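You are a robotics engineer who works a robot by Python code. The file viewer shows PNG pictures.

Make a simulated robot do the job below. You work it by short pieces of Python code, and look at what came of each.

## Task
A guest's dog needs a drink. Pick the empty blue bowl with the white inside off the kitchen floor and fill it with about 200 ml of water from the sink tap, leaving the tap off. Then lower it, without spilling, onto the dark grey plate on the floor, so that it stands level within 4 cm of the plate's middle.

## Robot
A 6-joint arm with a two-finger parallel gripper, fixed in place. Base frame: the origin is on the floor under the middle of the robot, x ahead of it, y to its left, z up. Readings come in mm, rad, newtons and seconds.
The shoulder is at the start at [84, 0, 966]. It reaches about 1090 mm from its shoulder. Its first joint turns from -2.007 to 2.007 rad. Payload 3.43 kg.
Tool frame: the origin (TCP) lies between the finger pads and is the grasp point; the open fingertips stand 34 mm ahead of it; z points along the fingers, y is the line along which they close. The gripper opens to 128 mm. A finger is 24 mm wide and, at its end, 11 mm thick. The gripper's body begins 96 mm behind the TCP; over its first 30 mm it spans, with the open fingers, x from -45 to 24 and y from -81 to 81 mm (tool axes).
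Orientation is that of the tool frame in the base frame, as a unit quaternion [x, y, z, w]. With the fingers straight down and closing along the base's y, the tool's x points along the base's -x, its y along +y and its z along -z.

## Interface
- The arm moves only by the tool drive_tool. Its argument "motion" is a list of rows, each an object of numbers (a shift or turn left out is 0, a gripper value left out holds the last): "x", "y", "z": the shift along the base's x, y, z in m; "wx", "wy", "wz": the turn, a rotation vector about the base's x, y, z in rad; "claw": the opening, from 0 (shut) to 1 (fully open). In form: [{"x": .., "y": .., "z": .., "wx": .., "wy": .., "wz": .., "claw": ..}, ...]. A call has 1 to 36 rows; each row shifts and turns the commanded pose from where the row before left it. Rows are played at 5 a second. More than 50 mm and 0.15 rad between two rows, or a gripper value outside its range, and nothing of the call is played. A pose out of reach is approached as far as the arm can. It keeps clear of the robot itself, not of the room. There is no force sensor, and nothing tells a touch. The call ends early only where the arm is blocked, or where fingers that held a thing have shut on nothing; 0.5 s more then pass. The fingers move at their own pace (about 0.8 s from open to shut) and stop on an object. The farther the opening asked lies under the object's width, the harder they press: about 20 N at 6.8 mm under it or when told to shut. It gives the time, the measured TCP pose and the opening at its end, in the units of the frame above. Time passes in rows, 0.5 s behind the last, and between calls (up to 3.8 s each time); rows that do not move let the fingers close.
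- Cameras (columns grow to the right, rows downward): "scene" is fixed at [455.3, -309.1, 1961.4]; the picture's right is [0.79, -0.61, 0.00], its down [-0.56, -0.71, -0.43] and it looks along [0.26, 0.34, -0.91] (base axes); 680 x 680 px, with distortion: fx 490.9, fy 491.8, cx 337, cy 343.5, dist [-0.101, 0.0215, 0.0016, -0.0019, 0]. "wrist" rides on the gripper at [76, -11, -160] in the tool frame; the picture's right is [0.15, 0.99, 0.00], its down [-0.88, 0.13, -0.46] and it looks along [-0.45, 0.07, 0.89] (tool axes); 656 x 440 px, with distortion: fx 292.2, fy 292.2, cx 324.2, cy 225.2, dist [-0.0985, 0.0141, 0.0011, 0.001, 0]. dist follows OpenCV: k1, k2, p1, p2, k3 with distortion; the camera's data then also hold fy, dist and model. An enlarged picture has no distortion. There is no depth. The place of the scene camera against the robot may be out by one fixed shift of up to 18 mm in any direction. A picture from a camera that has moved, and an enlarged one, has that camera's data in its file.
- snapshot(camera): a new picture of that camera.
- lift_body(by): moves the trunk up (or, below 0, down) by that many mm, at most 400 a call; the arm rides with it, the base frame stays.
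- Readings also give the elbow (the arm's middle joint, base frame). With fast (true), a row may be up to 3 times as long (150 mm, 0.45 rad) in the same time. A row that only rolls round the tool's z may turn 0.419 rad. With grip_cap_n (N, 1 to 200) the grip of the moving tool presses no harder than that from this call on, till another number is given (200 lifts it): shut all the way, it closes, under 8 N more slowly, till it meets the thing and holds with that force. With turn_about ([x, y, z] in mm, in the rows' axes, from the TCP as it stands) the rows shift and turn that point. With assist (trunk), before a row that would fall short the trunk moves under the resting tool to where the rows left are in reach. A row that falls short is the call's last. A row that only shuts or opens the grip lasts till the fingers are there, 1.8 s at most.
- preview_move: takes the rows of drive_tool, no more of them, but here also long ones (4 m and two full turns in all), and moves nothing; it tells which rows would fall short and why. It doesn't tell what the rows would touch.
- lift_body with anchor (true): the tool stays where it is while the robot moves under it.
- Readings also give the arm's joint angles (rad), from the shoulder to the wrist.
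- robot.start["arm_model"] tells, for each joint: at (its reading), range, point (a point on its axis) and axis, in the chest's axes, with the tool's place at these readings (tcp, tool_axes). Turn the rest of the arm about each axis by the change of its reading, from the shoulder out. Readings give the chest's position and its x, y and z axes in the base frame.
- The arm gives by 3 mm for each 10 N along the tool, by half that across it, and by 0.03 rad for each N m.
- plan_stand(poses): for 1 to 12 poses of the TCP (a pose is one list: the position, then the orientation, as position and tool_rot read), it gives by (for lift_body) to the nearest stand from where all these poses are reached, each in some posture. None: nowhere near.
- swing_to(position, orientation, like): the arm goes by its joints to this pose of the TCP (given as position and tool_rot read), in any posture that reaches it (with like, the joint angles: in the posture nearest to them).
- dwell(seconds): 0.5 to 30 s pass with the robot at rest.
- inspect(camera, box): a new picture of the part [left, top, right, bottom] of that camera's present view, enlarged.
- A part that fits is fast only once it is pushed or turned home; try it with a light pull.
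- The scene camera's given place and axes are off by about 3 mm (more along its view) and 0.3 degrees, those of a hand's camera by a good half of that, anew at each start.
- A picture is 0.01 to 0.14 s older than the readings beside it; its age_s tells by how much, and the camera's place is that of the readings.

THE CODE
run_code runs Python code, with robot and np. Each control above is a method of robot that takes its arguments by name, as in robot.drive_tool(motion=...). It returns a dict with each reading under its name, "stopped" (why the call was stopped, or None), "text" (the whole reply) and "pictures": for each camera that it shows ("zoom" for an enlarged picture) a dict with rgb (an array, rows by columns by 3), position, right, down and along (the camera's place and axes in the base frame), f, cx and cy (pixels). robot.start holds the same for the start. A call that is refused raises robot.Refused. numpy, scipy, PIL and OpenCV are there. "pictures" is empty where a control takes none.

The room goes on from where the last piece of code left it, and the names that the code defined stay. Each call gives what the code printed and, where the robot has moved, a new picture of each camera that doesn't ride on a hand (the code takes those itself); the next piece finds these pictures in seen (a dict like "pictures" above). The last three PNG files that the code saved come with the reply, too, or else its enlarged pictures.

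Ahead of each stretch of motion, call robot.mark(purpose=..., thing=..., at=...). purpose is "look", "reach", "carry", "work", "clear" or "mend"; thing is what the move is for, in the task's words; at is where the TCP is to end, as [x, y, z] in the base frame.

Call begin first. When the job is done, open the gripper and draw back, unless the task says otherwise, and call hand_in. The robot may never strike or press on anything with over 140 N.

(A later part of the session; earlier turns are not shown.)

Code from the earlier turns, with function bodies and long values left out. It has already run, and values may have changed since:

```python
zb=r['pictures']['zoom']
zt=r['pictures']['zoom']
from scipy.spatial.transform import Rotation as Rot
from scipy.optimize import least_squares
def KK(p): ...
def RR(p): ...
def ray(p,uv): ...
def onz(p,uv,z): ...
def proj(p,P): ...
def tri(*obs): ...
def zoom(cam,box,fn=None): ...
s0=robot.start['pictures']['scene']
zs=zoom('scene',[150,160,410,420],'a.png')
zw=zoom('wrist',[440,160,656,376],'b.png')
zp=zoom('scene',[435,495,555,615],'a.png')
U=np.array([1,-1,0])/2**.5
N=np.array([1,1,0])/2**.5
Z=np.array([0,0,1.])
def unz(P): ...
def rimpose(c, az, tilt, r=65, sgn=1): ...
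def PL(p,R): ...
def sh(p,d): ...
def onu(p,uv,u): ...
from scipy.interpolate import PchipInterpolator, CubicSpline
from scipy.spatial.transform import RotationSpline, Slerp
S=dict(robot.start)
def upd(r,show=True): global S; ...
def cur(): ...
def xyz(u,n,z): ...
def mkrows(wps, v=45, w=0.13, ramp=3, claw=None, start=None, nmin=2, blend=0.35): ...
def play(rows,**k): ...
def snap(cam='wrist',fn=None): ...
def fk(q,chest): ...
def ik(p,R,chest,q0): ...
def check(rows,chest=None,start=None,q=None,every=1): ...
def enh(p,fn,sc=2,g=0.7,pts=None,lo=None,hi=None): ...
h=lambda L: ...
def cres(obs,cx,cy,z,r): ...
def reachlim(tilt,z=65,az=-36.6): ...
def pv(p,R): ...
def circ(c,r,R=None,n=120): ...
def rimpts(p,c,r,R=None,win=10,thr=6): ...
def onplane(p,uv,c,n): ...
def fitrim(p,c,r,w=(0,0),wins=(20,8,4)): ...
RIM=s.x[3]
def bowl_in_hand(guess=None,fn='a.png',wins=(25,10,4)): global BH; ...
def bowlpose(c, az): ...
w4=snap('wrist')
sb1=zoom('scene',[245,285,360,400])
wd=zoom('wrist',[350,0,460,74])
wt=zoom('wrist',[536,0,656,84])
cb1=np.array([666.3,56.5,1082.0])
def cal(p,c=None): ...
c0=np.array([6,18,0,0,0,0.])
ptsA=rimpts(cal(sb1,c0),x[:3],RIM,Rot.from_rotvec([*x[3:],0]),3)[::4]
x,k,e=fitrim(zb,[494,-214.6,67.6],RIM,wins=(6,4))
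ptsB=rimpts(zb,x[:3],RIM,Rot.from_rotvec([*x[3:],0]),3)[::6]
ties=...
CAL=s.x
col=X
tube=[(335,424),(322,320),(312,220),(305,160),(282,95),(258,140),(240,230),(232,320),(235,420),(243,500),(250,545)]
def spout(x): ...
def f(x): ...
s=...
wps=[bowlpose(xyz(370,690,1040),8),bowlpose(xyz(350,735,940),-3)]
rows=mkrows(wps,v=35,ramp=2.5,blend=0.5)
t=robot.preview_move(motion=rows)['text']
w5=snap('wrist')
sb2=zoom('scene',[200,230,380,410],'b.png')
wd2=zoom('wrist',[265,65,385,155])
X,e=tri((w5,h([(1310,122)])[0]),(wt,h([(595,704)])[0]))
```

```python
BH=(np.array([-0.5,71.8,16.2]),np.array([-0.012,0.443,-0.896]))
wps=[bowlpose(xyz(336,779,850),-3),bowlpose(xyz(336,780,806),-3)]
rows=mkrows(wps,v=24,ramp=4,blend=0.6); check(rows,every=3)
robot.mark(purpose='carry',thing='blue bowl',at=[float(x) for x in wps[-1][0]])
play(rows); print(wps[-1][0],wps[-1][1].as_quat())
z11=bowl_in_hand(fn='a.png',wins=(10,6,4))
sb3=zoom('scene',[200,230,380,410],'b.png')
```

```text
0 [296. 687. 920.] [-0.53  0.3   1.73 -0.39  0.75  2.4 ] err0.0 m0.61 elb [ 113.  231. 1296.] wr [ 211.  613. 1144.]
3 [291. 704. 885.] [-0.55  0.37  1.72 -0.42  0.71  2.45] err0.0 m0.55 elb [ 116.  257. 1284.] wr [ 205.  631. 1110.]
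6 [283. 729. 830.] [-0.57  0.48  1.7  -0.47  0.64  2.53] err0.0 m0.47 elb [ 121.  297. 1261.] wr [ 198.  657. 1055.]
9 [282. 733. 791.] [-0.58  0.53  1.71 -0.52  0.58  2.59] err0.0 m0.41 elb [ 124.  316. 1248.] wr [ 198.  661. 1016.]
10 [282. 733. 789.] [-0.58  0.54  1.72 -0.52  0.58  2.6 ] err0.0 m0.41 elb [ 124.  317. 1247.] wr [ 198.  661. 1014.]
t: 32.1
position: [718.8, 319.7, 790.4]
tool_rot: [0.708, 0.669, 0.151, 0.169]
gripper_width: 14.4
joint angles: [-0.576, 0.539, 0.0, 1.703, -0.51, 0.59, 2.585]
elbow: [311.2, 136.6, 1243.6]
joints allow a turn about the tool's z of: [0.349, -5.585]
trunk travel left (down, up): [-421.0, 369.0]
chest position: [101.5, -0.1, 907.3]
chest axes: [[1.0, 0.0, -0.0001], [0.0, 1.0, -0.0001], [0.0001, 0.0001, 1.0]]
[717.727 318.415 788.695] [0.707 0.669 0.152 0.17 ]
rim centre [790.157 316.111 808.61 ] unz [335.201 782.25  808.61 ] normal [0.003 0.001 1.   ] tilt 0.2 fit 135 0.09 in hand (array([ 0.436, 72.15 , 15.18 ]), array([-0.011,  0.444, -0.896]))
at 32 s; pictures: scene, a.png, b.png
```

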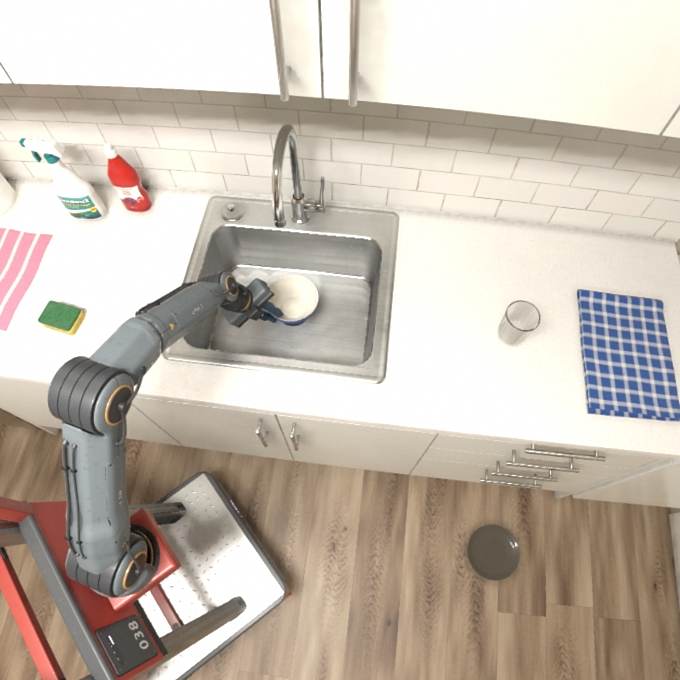

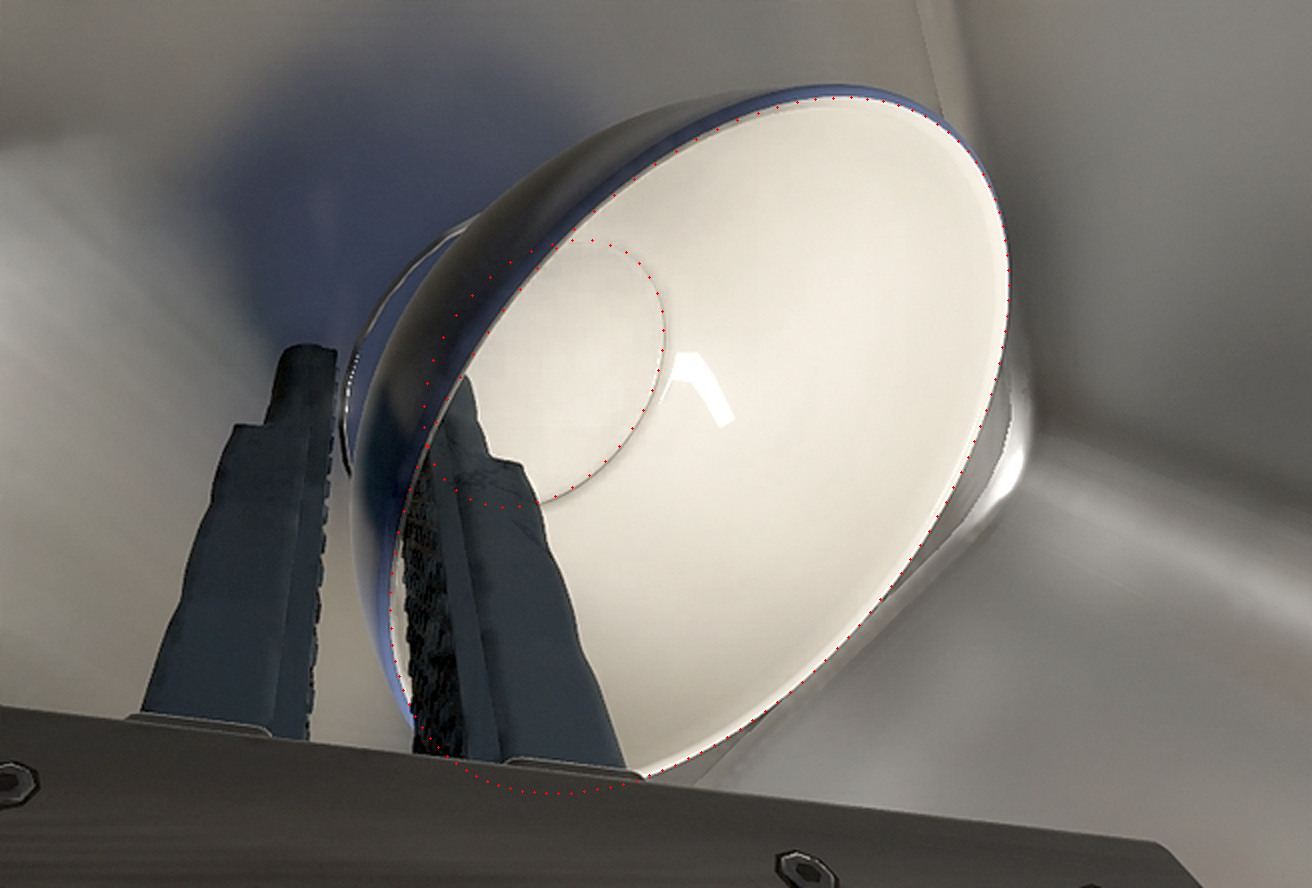

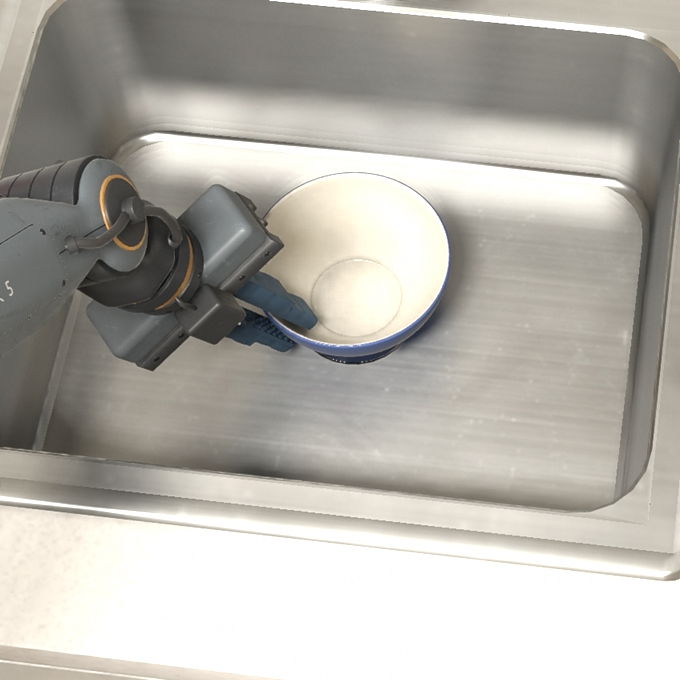

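```python
p,R=cur()
robot.mark(purpose='carry',thing='blue bowl',at=[float(x) for x in p-[0,0,4]])
play([dict(z=-.002),dict(z=-.002)])
z11=bowl_in_hand(fn=None,wins=(10,6,4))
```

```text
t: 32.6
position: [717.9, 319.6, 789.5]
tool_rot: [0.706, 0.67, 0.155, 0.171]
gripper_width: 14.4
joint angles: [-0.578, 0.536, 0.0, 1.714, -0.527, 0.576, 2.602]
elbow: [307.5, 137.9, 1245.5]
joints allow a turn about the tool's z of: [0.349, -5.585]
trunk travel left (down, up): [-421.0, 369.0]
chest position: [101.2, -0.2, 907.4]
chest axes: [[1.0, 0.0, 0.0003], [0.0, 1.0, 0.0], [-0.0003, 0.0, 1.0]]
rim centre [789.735 315.33  808.196] unz [335.455 781.399 808.196] normal [-0.009 -0.006  1.   ] tilt 0.6 fit 135 0.1 in hand (array([-0.525, 72.694, 15.601]), array([-0.017,  0.441, -0.897]))
at 33 s; pictures: scene, 333_zoom.png
```

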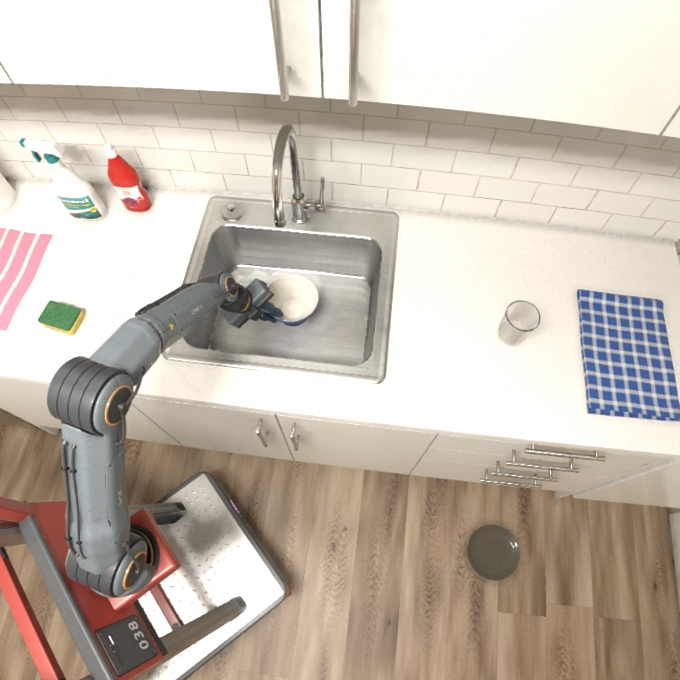

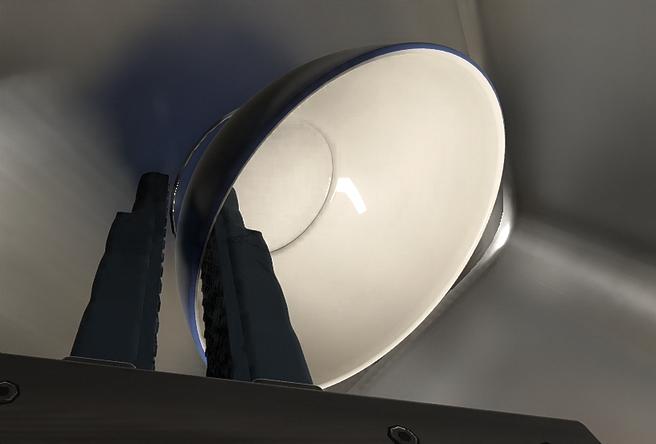

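```python
p,R=cur(); SINKGRIP=(p.copy(),R); BS=np.array([789.9,315.6,808.3])
w6=snap('wrist')
for uv in [(57,318),(107,268),(541,318),(585,371)]:
    print('rail',R.inv().apply(onplane(w6,uv,p+R.apply([0,0,-96]),R.apply(Z))-p))
def boxpts(lo,hi,st=12):
    g=[np.linspace(a,b,max(2,int((b-a)/st)+1)) for a,b in zip(lo,hi)]
    P=np.array(np.meshgrid(*g)).reshape(3,-1).T; m=((P==np.array(lo))|(P==np.array(hi))).sum(1)
    return P[m>=1],P[m>=2]
def hand(op,k=0):
    B=[([-45,-81,-160],[24,81,-96]),([-75,-22,-150],[-45,22,-100]),([24,-35,-190],[100,15,-140]),([-42,-42,-290],[42,42,-160]),([-12,op/2,-96],[12,op/2+18,34]),([-12,-op/2-18,-96],[12,-op/2,34])]
    return np.vstack([boxpts(a,b)[k] for a,b in B])
sb3=zoom('scene',[190,240,330,350]); enh(cal(sb3),'a.png',sc=1.5,g=1,pts=p+R.apply(hand(14,1)))
from scipy.spatial import cKDTree
col=xyz(335,982,993); SP=spout([0,96.5,1168]); SP=SP[(SP[:,2]>1105)|(SP@N>900)]; KD=cKDTree(SP)
def clear(rows,op,start=None):
    p,R=start or cur(); p=p.copy(); H=hand(op); out=[]
    for r in rows:
        p=p+1000*np.array([r.get(k,0) for k in 'xyz']); R=Rot.from_rotvec([r.get(k,0) for k in ('wx','wy','wz')])*R
        P=p+R.apply(H); u,n,z=P@U,P@N,P[:,2]
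        ins=np.minimum(np.minimum(u-105,565-u),np.minimum(n-560,930-n)); hor=np.maximum(ins,425-n)
        d=np.where(z>912,np.hypot(np.maximum(hor,0),z-912),hor)
        out.append((round(KD.query(P)[0].min()-13),round(d.min())))
    return out
def levR(az,pitch):
    a=np.radians(az);t=np.radians(pitch);d=np.array([np.cos(a),np.sin(a),0]); z=d*np.cos(t)-Z*np.sin(t); x=d*np.sin(t)+Z*np.cos(t)
    return Rot.from_matrix(np.c_[x,np.cross(z,x),z])
RL=Rot.from_rotvec(N*np.radians(4))*levR(61,12); LP=xyz(401,982,1050); pl=LP-RL.apply([0,0,10]); prel=pl-RL.apply([0,0,75])
sl=Slerp([0,1],Rot.concatenate([R,RL]))
wps=[(p-R.apply([0,0,75]),R),(xyz(310,690,975),sl(0.2)),(xyz(450,770,1030),sl(0.8)),(prel,RL)]
rows=mkrows(wps,v=35,w=0.12,ramp=2.5,blend=0.4); q=check(rows,every=2); print(clear(rows,42)); print(robot.preview_move(motion=rows)['text'])
r2=mkrows([(pl,RL)],start=(prel,RL),v=20); print(clear(r2,42,(prel,RL)))
ch=np.array(S['chest position']); HUB=xyz(393.5,982,958); PP=[]
for th in (0,15,30):
    Q=Rot.from_rotvec(U*np.radians(th)); pp=HUB+Q.apply(pl-HUB); q,e,m=ik(pp,Q*RL,ch,q); pts=fk(q,ch)[2]; print(th,unz(pp),q,e,m,clear([{}],10,(pp,Q*RL)))
    PP.append(np.linspace(pts[4],pts[5],60))
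enh(cal(sb3),'b.png',sc=1,g=1,pts=np.vstack(PP))
print('upper cab',[unz(onplane(cal(s0),(320,98),xyz(0,n,0),N)) for n in (690,720,750)],'wall',unz(onz(cal(s0),(450,214),910)))
```

```text
rail [  0.249 -85.51  -96.   ]
rail [ 23.912 -62.611 -96.   ]
rail [ 23.167  65.71  -96.   ]
rail [ -0.85   99.309 -96.   ]
0 [279. 732. 796.] [-0.58  0.52  1.72 -0.52  0.58  2.6 ] err0.0 m0.40 elb [ 122.  312. 1250.] wr [ 194.  658. 1020.]
2 [262. 716. 844.] [-0.6   0.43  1.75 -0.48  0.65  2.57] err0.0 m0.44 elb [ 110.  279. 1273.] wr [ 177.  643. 1069.]
4 [278. 703. 905.] [-0.53  0.32  1.75 -0.28  0.65  2.37] err0.0 m0.63 elb [ 114.  235. 1294.] wr [ 212.  612. 1130.]
6 [307. 696. 960.] [-0.43  0.25  1.72 -0.    0.67  2.13] err0.0 m0.56 elb [ 122.  205. 1305.] wr [ 264.  583. 1180.]
8 [342. 709. 988.] [-0.3   0.26  1.67  0.38  0.67  1.84] err0.0 m0.58 elb [ 141.  203. 1302.] wr [ 332.  564. 1192.]
10 [ 380.  730. 1003.] [-0.19  0.33  1.6   0.77  0.72  1.57] err0.0 m0.65 elb [ 171.  217. 1291.] wr [ 399.  554. 1181.]
12 [ 418.  752. 1017.] [-0.1   0.43  1.51  1.08  0.82  1.4 ] err0.0 m0.74 elb [ 205.  235. 1273.] wr [ 462.  550. 1160.]
14 [ 441.  785. 1033.] [-0.07  0.53  1.41  1.32  0.9   1.34] err0.0 m0.84 elb [ 235.  258. 1249.] wr [ 502.  564. 1135.]
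16 [ 436.  844. 1050.] [-0.11  0.64  1.26  1.44  0.91  1.38] err0.0 m0.95 elb [ 248.  292. 1221.] wr [ 504.  614. 1124.]
18 [ 426.  896. 1064.] [-0.16  0.73  1.12  1.54  0.89  1.43] err0.0 m1.05 elb [ 254.  324. 1192.] wr [ 497.  660. 1115.]
19 [ 425.  902. 1066.] [-0.17  0.75  1.1   1.55  0.89  1.44] err0.0 m1.06 elb [ 255.  328. 1188.] wr [ 496.  666. 1113.]
[(140, 32), (130, 31), (118, 38), (103, 39), (85, 49), (72, 70), (68, 90), (75, 102), (83, 108), (76, 112), (80, 116), (94, 117), (92, 119), (87, 122), (80, 115), (74, 116), (55, 122), (34, 126), (28, 127), (27, 128)]
every row is in reach
[(27, 127), (27, 126), (27, 125), (19, 124), (12, 112), (10, 105), (11, 103)]
0 [ 403.835  972.597 1051.886] [-0.24   0.912  0.     0.834  1.474  0.823  1.574] 4.63097167057072e-13 0.7995692895597313 [(27, 103)]
15 [ 403.835  948.618 1046.253] [-0.221  0.872  0.     1.073  1.947  0.941  1.043] 7.090836883777331e-13 0.9149477685356504 [(25, 84)]
30 [ 403.835  926.914 1034.606] [-0.214  0.924  0.     1.16   2.232  1.179  0.724] 7.082917318160979e-13 0.6306959720351264 [(33, 39)]
upper cab [array([ 453.584,  690.   , 1528.109]), array([ 448.561,  720.   , 1504.838]), array([ 443.538,  750.   , 1481.568])] wall [ 747.542 1046.643  910.   ]
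at 33 s; pictures: scene, a.png, b.png
```

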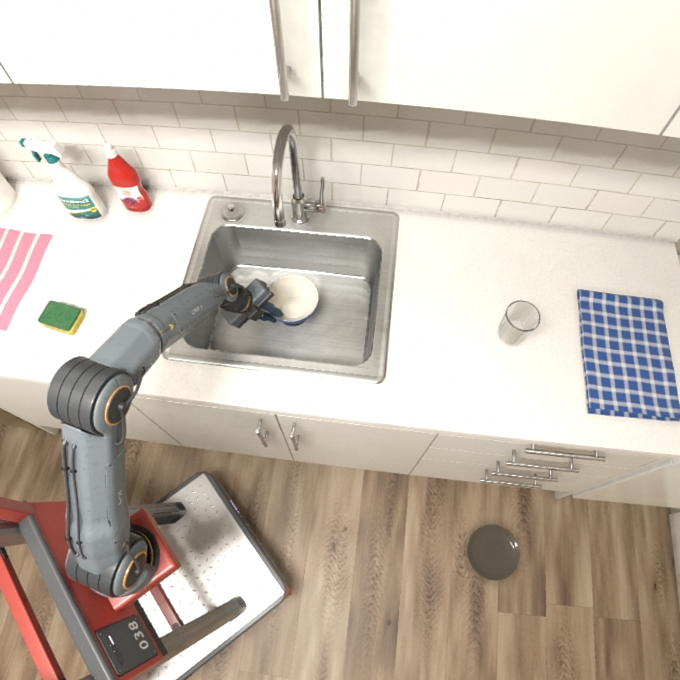

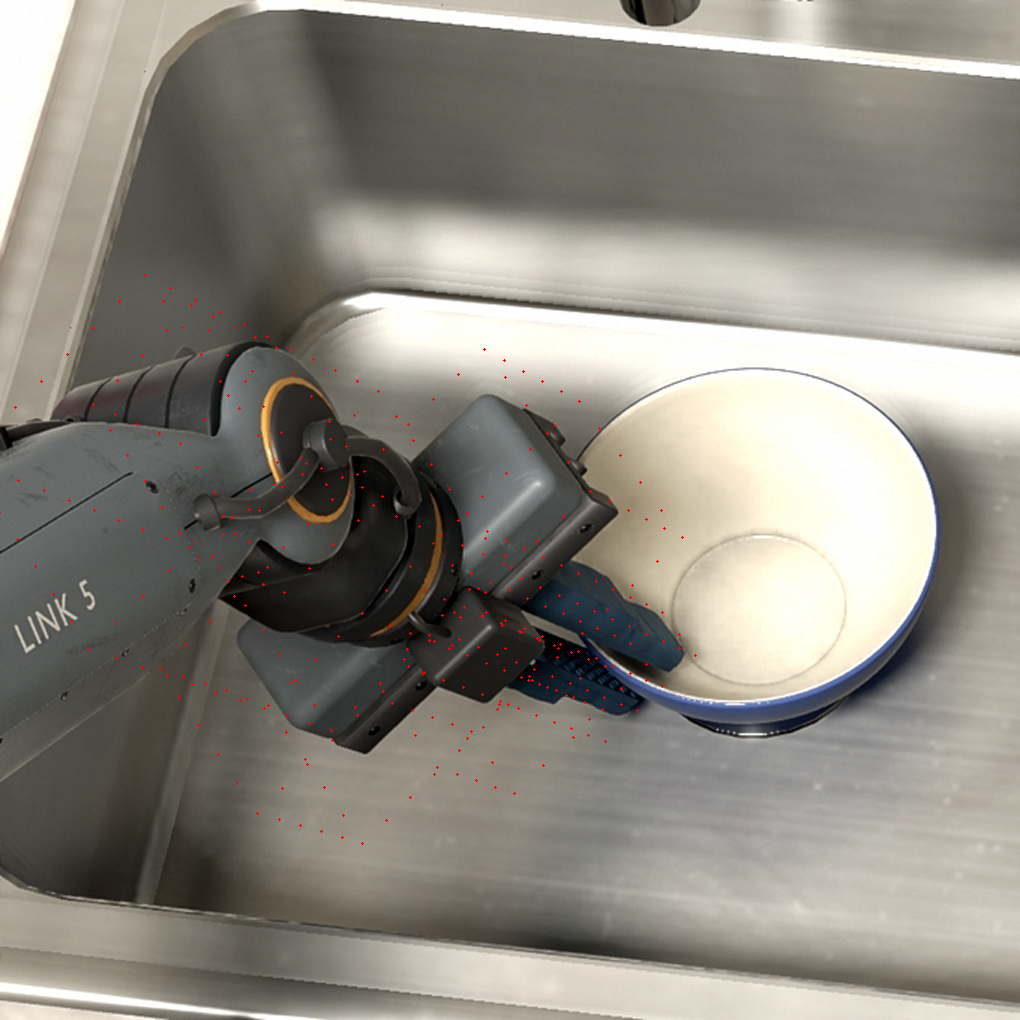

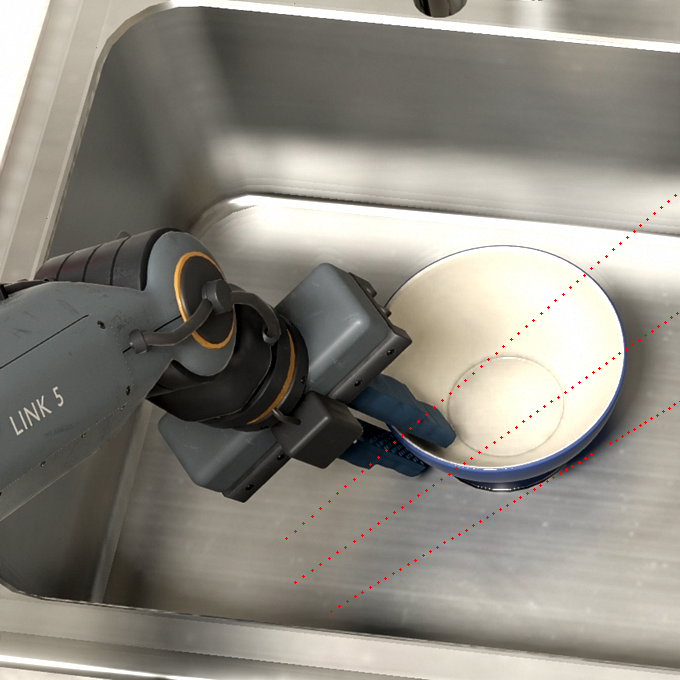

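```python
p,R=cur()
RL=Rot.from_rotvec(N*np.radians(4))*levR(68,4); LP=xyz(401,982,1050); pl=LP-RL.apply([0,0,12]); prel=pl-RL.apply([0,0,70])
sl=Slerp([0,1],Rot.concatenate([R,RL]))
wps=[(p-R.apply([0,0,80]),R),(xyz(310,690,975),sl(0.2)),(xyz(460,775,1030),sl(0.8)),(prel,RL)]
rows=mkrows(wps,v=35,w=0.12,ramp=2.5,blend=0.35); q=check(rows,every=3); print(clear(rows,42)); print(robot.preview_move(motion=rows)['text'])
r2=mkrows([(pl,RL)],start=(prel,RL),v=20); print(clear(r2,30,(prel,RL)))
PP=[]
for th in (0,10,20,30):
    Q=Rot.from_rotvec(U*np.radians(th)); pp=HUB+Q.apply(pl-HUB); q,e,m=ik(pp,Q*RL,ch,q); pts=fk(q,ch)[2]; print(th,unz(pp),q,round(m,2),clear([{}],10,(pp,Q*RL)),unz(pts[5]).round(),unz(pts[3]).round())
    PP.append(np.linspace(pts[4],pts[5],60))
enh(cal(sb3),'b.png',sc=1,g=1,pts=np.vstack(PP))
```

```text
0 [279. 732. 795.] [-0.58  0.52  1.72 -0.52  0.58  2.6 ] err0.0 m0.40 elb [ 122.  312. 1250.] wr [ 194.  658. 1020.]
3 [262. 708. 873.] [-0.59  0.37  1.75 -0.42  0.67  2.51] err0.0 m0.50 elb [ 109.  259. 1284.] wr [ 182.  630. 1097.]
6 [304. 695. 958.] [-0.42  0.24  1.73  0.03  0.66  2.08] err0.0 m0.56 elb [ 122.  203. 1305.] wr [ 266.  579. 1178.]
9 [356. 716. 992.] [-0.23  0.3   1.64  0.63  0.71  1.6 ] err0.0 m0.61 elb [ 157.  209. 1297.] wr [ 370.  555. 1184.]
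12 [ 411.  747. 1012.] [-0.09  0.44  1.51  1.1   0.88  1.31] err0.0 m0.75 elb [ 209.  237. 1271.] wr [ 469.  548. 1153.]
15 [ 452.  789. 1031.] [-0.03  0.62  1.34  1.42  1.06  1.23] err0.0 m0.93 elb [ 262.  272. 1226.] wr [ 540.  567. 1107.]
18 [ 439.  881. 1049.] [-0.11  0.81  1.09  1.64  1.07  1.29] err0.0 m0.94 elb [ 279.  330. 1168.] wr [ 536.  651. 1073.]
20 [ 433.  907. 1053.] [-0.13  0.87  1.    1.69  1.07  1.32] err0.0 m0.94 elb [ 282.  347. 1148.] wr [ 532.  676. 1064.]
[(140, 32), (130, 32), (119, 38), (107, 38), (87, 46), (74, 66), (69, 87), (75, 100), (87, 104), (82, 107), (85, 109), (99, 111), (98, 112), (94, 113), (91, 99), (88, 91), (86, 90), (79, 91), (60, 90), (54, 90), (52, 91)]
every row is in reach
[(51, 91), (49, 93), (42, 97), (28, 97), (18, 89), (15, 83), (14, 82)]
0 [ 405.724  970.981 1050.509] [-0.211  1.005  0.     0.751  1.644  0.982  1.441] 0.72 [(24, 82)] [ 505.  741. 1061.] [ 276.  388. 1098.]
10 [ 405.724  955.084 1047.19 ] [-0.201  0.984  0.     0.896  1.893  1.068  1.139] 0.86 [(23, 60)] [ 505.  726. 1018.] [ 277.  382. 1106.]
20 [ 405.724  940.006 1041.161] [-0.197  1.006  0.     0.964  2.077  1.198  0.917] 0.79 [(27, 15)] [505. 720. 972.] [ 281.  385. 1098.]
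30 [ 405.724  926.203 1032.605] [-0.198  1.061  0.     0.972  2.213  1.344  0.758] 0.65 [(34, 7)] [505. 721. 927.] [ 286.  393. 1077.]
at 33 s; pictures: scene, b.png
```

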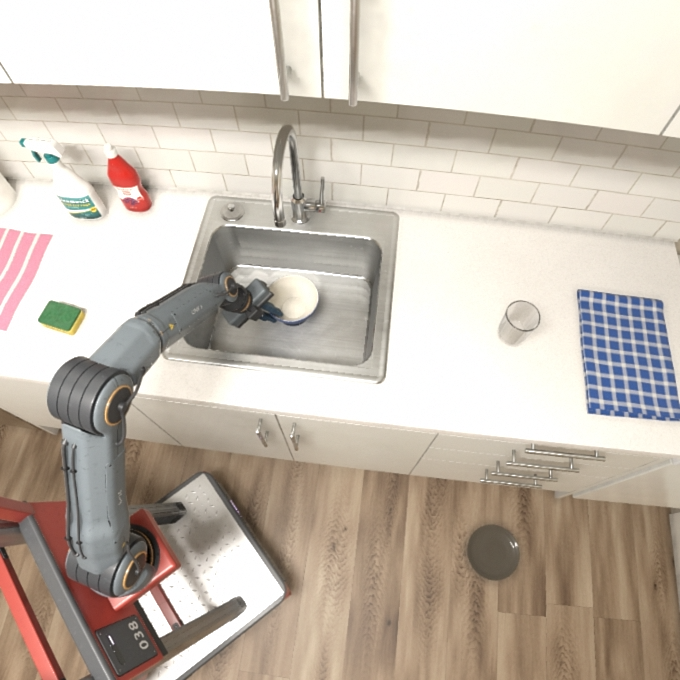

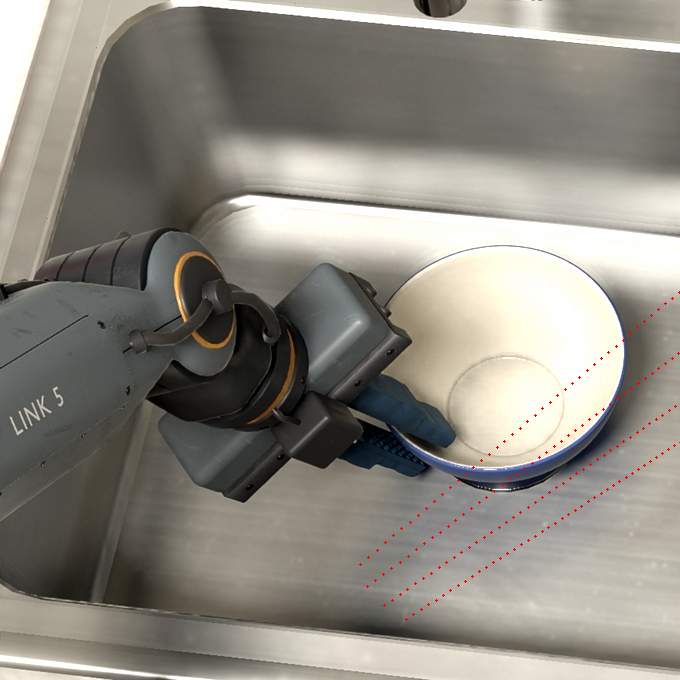

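```python
RL=Rot.from_rotvec(N*np.radians(4))*levR(67,7); pl=LP-RL.apply([0,0,12]); prel=pl-RL.apply([0,0,70])
p,R=cur()
robot.mark(purpose='clear',thing='blue bowl',at=[float(x) for x in p])
play([dict(claw=0.27)])
p,R=cur(); sl=Slerp([0,1],Rot.concatenate([R,RL]))
z12=bowl_in_hand(fn=None,wins=(10,6,4))
wps=[(p-R.apply([0,0,85]),R),(xyz(310,690,975),sl(0.2)),(xyz(460,775,1032),sl(0.8)),(prel,RL)]
rows=mkrows(wps,v=35,w=0.12,ramp=2.5,blend=0.35); t=robot.preview_move(motion=rows)['text']; assert t.startswith('every'),t
robot.mark(purpose='reach',thing='sink tap',at=[float(x) for x in prel])
play(rows); print(prel,RL.as_quat())
w7=snap('wrist'); enh(w7,'a.png',g=1,pts=np.array([LP,HUB,xyz(402,982,1068),xyz(393,965,962)]))
BOX=[250,255,340,345]
e0=zoom('scene',BOX,'b.png'); zz_=zoom('scene',[230,130,430,330],'c.png')
```

```text
t: 33.4
position: [719.8, 317.7, 786.0]
tool_rot: [0.709, 0.668, 0.149, 0.169]
gripper_width: 34.7
joint angles: [-0.576, 0.546, 0.0, 1.707, -0.518, 0.585, 2.597]
elbow: [313.0, 138.7, 1241.8]
joints allow a turn about the tool's z of: [0.349, -5.585]
trunk travel left (down, up): [-421.0, 369.0]
chest position: [101.5, -0.1, 907.2]
chest axes: [[1.0, 0.0, -0.0001], [0.0, 1.0, -0.0001], [0.0001, 0.0001, 1.0]]
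rim centre [790.065 313.821 807.34 ] unz [336.755 780.566 807.34 ] normal [ 0.001 -0.009  1.   ] tilt 0.5 fit 141 0.09 in hand (array([ 0.235, 72.599, 11.705]), array([-0.023,  0.44 , -0.898]))
t: 38.0
position: [944.2, 336.9, 1058.7]
tool_rot: [0.63, 0.393, 0.543, -0.392]
gripper_width: 34.7
joint angles: [-0.141, 0.845, 0.0, 0.991, 1.609, 1.033, 1.391]
elbow: [437.2, 51.5, 1153.4]
joints allow a turn about the tool's z of: [1.571, -4.363]
trunk travel left (down, up): [-421.0, 369.0]
chest position: [101.5, -0.2, 907.2]
chest axes: [[1.0, 0.0, -0.0001], [0.0, 1.0, 0.0], [0.0001, 0.0, 1.0]]
[ 946.568  335.47  1057.842] [ 0.629  0.39   0.547 -0.391]
at 38 s; pictures: scene, a.png, b.png, c.png
```

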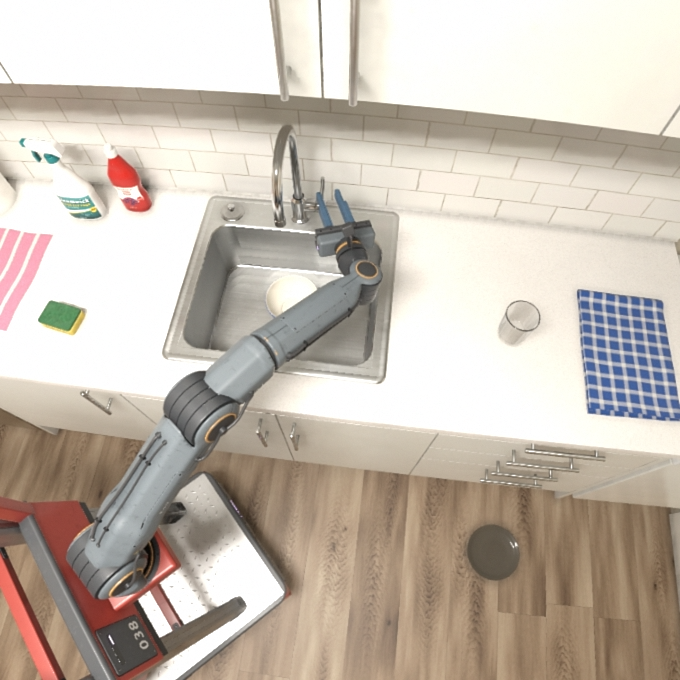

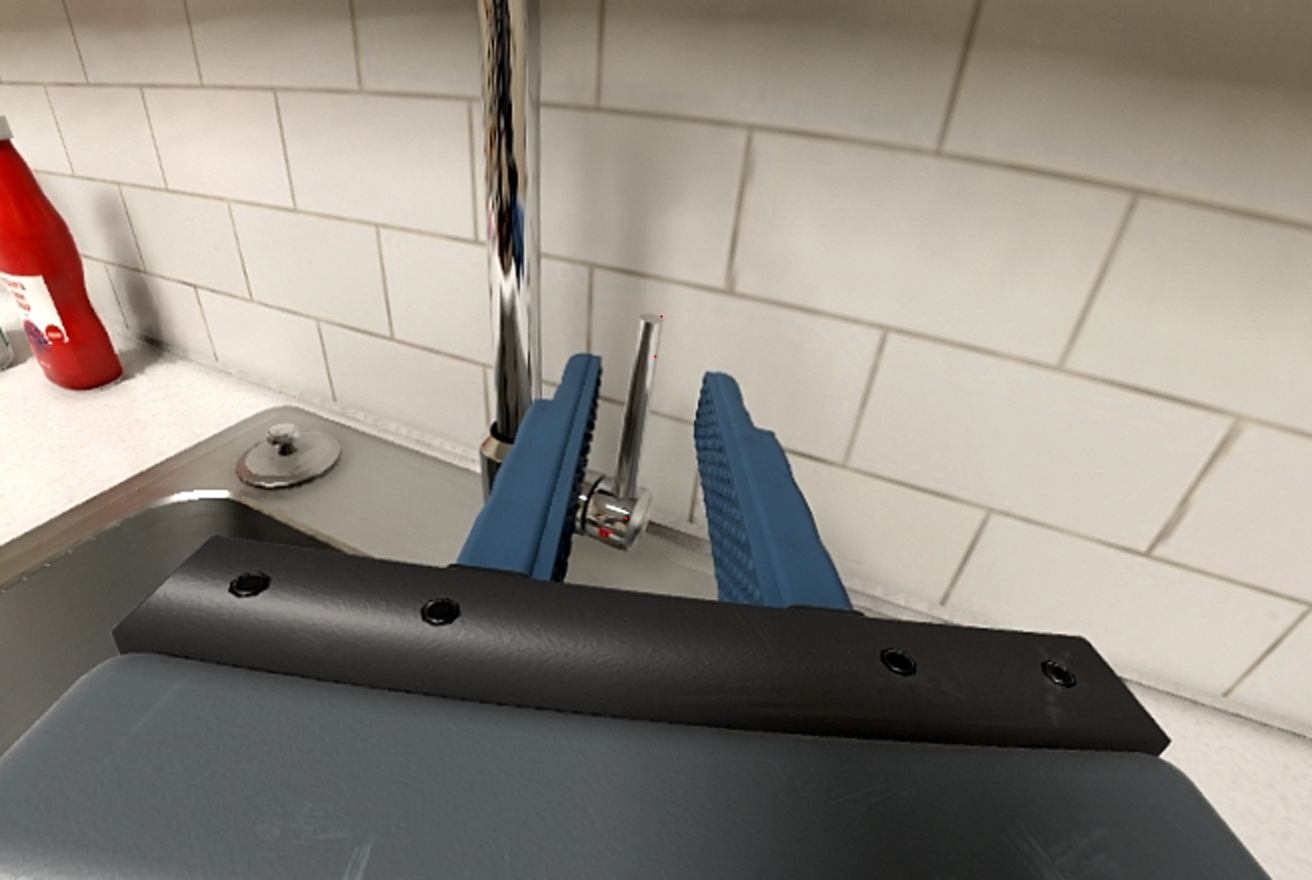

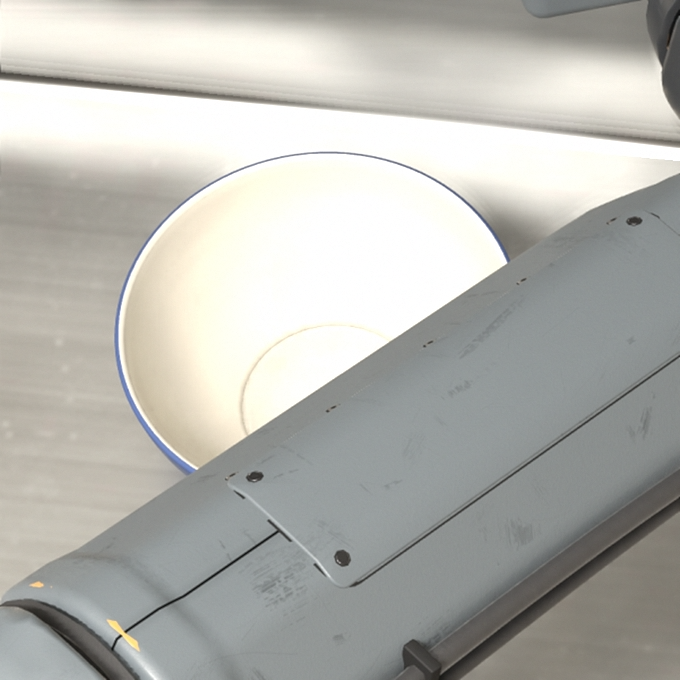

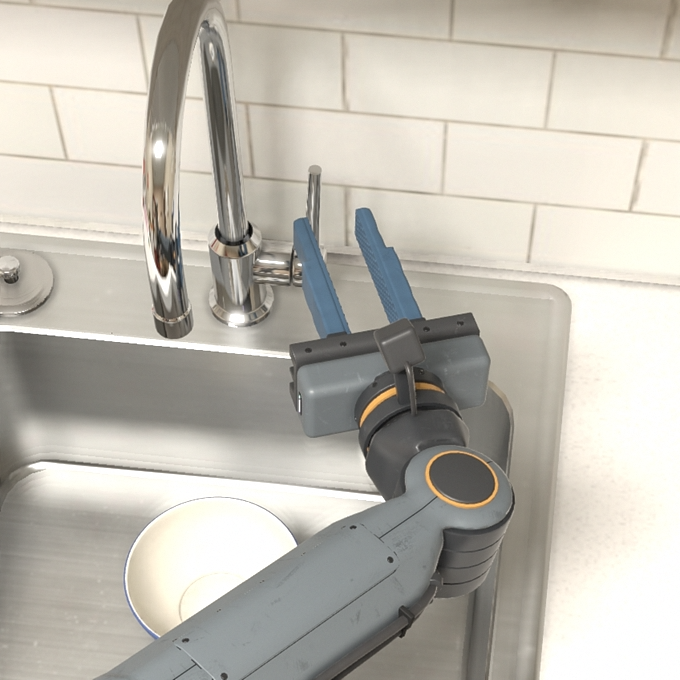

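```python
wl=zoom('wrist',[215,145,425,285]); enh(wl,'a.png',g=1)
X,e=tri((w7,h([(651,318)])[0]),(cal(zt),(449,337))); print('tip',unz(X),e)
X,e=tri((w7,h([(604,534)])[0]),(wt,h([(595,704)])[0]),(w5,h([(1310,122)])[0])); print('dot',unz(X),e)
def line2(a,b):
    ns=[];ds=[]
    for p,L in (a,b):
        o,v1=ray(p,L[0]);_,v2=ray(p,L[1]);n=np.cross(v1,v2);n/=np.linalg.norm(n);ns.append(n);ds.append(n@o)
    return lambda z:np.linalg.solve(np.array(ns+[Z]),np.array(ds+[z]))
L=line2((w7,h([(651,318),(626,487)])),(wt,h([(790,708),(1300,741)])))
print([unz(L(z)) for z in (958,975,1050,1068)])
e0=zoom('scene',[262,268,312,318],'b.png')
e1=zoom('scene',[150,200,320,370],'c.png')
```

```text
tip [ 400.225  983.036 1067.207] [2.8, 2.8]
dot [391.74  961.138 963.047] [0.6, 1.2, 0.8]
[array([393.321, 975.608, 958.   ]), array([394.357, 975.698, 975.   ]), array([ 398.928,  976.098, 1050.   ]), array([ 400.025,  976.193, 1068.   ])]
at 38 s; pictures: a.png, b.png, c.png
```

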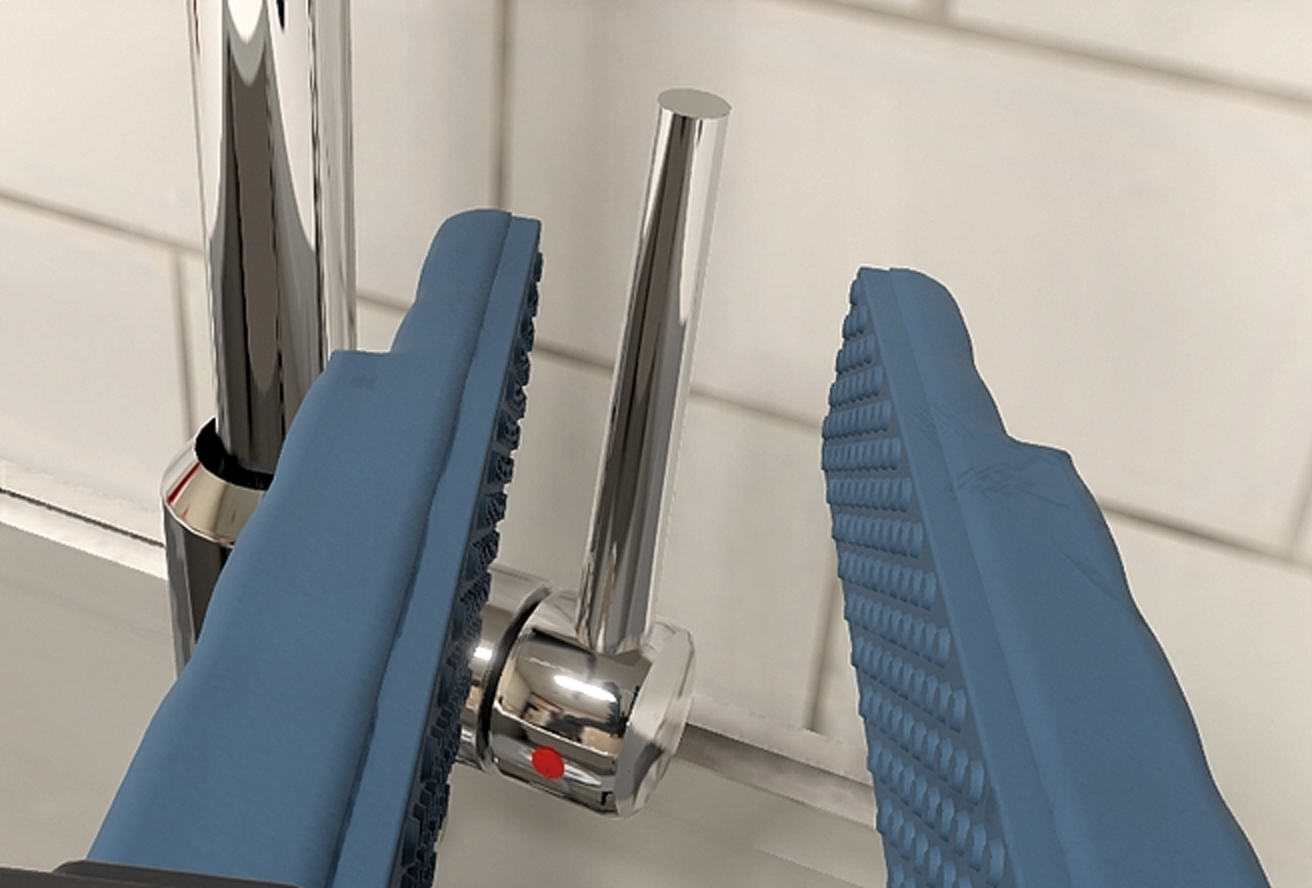

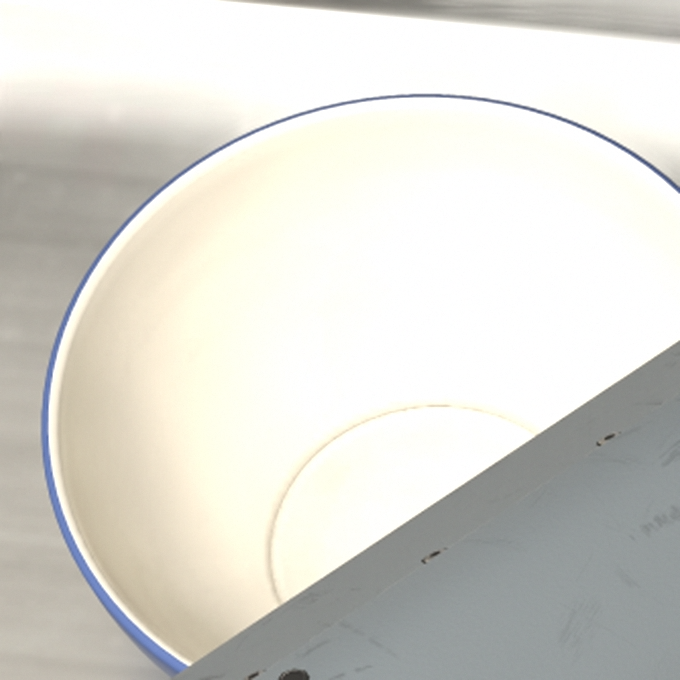

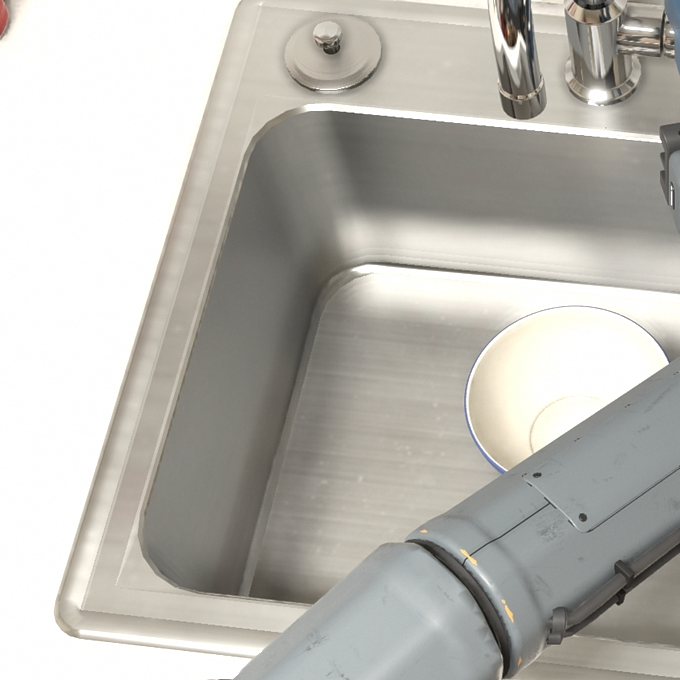

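```python
LP=xyz(398.7,977.5,1050); HUB=xyz(393,978,958); pl=LP-RL.apply([0,0,10])
rows=mkrows([(pl,RL)],v=20,ramp=2,claw=0.21); print(clear(rows,28))
robot.mark(purpose='reach',thing='sink tap',at=[float(x) for x in pl])
play(rows); print(pl,RL.as_quat())
w8=snap('wrist'); wl2=zoom('wrist',[225,150,435,290]); p,R=cur()
enh(wl2,'a.png',g=1,pts=p+R.apply([(x,0,10) for x in range(-90,20,6)]))
zz_=zoom('scene',[230,130,430,330],'c.png')
```

```text
[(43, 105), (41, 107), (33, 109), (20, 102), (13, 93), (12, 90)]
t: 39.5
position: [970.2, 400.3, 1048.2]
tool_rot: [0.629, 0.39, 0.548, -0.391]
gripper_width: 26.6
joint angles: [-0.216, 0.976, 0.0, 0.775, 1.583, 0.949, 1.482]
elbow: [466.1, 82.0, 1105.8]
joints allow a turn about the tool's z of: [1.396, -4.363]
trunk travel left (down, up): [-421.0, 369.0]
chest position: [101.5, -0.1, 907.2]
chest axes: [[1.0, 0.0, -0.0001], [0.0, 1.0, -0.0001], [0.0001, 0.0001, 1.0]]
[ 969.296  400.083 1050.956] [ 0.629  0.39   0.547 -0.391]
at 40 s; pictures: scene, a.png, c.png
```

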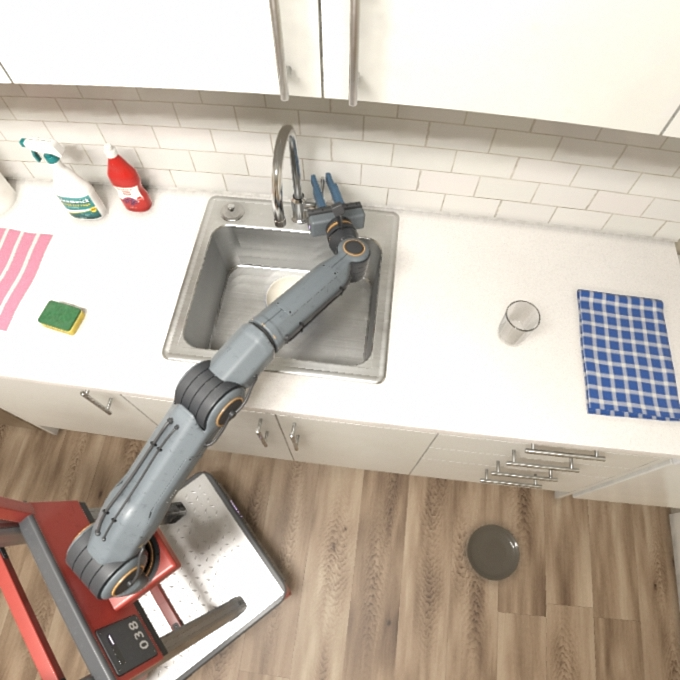

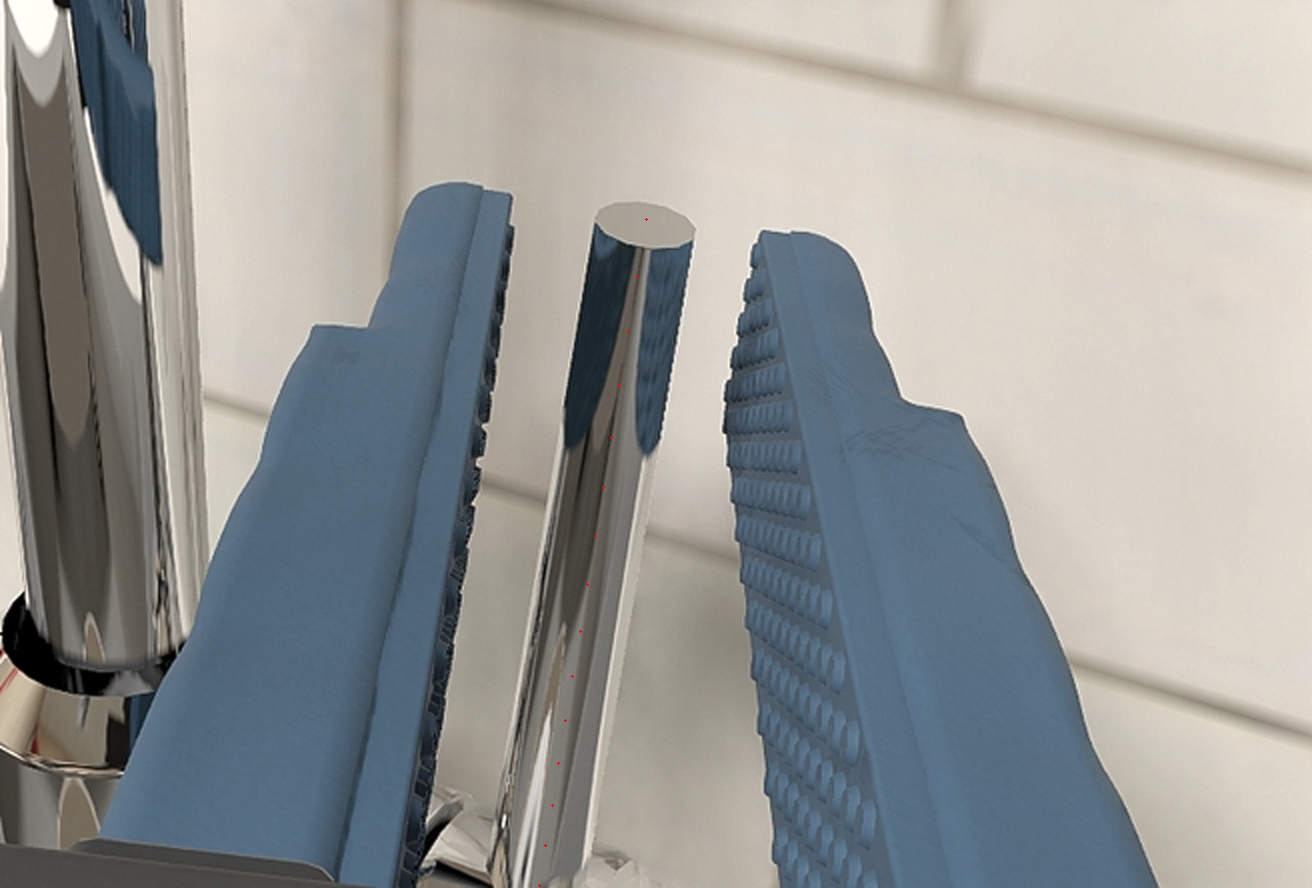

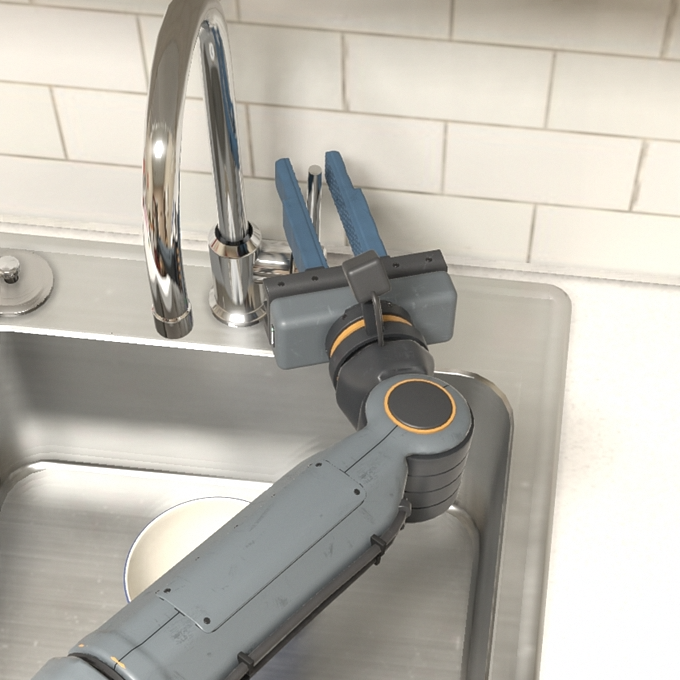

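```python
p,R=cur(); ax=R.apply([1,0,0]); w=ax*np.radians(3.5)
robot.mark(purpose='reach',thing='sink tap',at=[float(x) for x in p])
rows=[dict(wx=w[0],wy=w[1],wz=w[2]),dict(wx=w[0],wy=w[1],wz=w[2]),dict(claw=0.0)]
play(rows,turn_about=[float(x) for x in R.apply([0,0,10])])
LEV0=cur(); p,R=LEV0
wl3=zoom('wrist',[225,150,435,290]); enh(wl3,'a.png',sc=1,g=1,pts=p+R.apply([(x,0,10) for x in range(-90,20,6)]))
prof=np.array([(7,34.4),(10,39),(14,44.3),(22,52.5),(30,58.7),(38,63.5),(46,67.2),(58,70.7),(67,72.3)])
zz=np.arange(7,67,.1); rr=PchipInterpolator(prof[:,0],prof[:,1])(zz); VV=np.cumsum(np.pi*rr**2*.1)/1000
print([(v,round(np.interp(v,VV,zz),1),round(np.interp(v,VV,rr),1)) for v in (50,100,150,200,250,300)],VV[-1])
pts=rimpts(cal(e0),BS,RIM,win=15); s=least_squares(lambda y:cres([(cal(e0),pts)],y[0],y[1],807.8,RIM),BS[:2],loss='cauchy',f_scale=.5); print(s.x,np.median(abs(s.fun))); BSs=np.r_[s.x,807.8]
def levels(c,vs=(100,200,300),n=50): return np.vstack([circ(c+Z*(np.interp(v,VV,zz)-67.6),np.interp(v,VV,rr),n=n) for v in vs])
BOX=[225,210,345,330]
f0=zoom('scene',BOX); enh(cal(f0),'b.png',sc=1.5,g=1.5,pts=levels(BSs))
```

```text
t: 41.0
position: [971.5, 400.2, 1049.0]
tool_rot: [0.6, 0.425, 0.527, -0.425]
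gripper_width: 11.9
joint angles: [-0.195, 1.124, 0.0, 0.497, 1.504, 1.098, 1.618]
elbow: [489.8, 74.5, 1052.3]
joints allow a turn about the tool's z of: [1.396, -4.538]
trunk travel left (down, up): [-421.0, 369.0]
chest position: [101.3, -0.1, 907.3]
chest axes: [[1.0, 0.0002, 0.0001], [-0.0002, 1.0, -0.0001], [-0.0001, 0.0001, 1.0]]
[(50, np.float64(16.3), np.float64(46.9)), (100, np.float64(22.6), np.float64(53.0)), (150, np.float64(27.8), np.float64(57.2)), (200, np.float64(32.4), np.float64(60.3)), (250, np.float64(36.6), np.float64(62.8)), (300, np.float64(40.5), np.float64(64.8))] 698.414163273156
[792.586 317.56 ] 0.05226944935417066
at 41 s; pictures: scene, a.png, b.png
```

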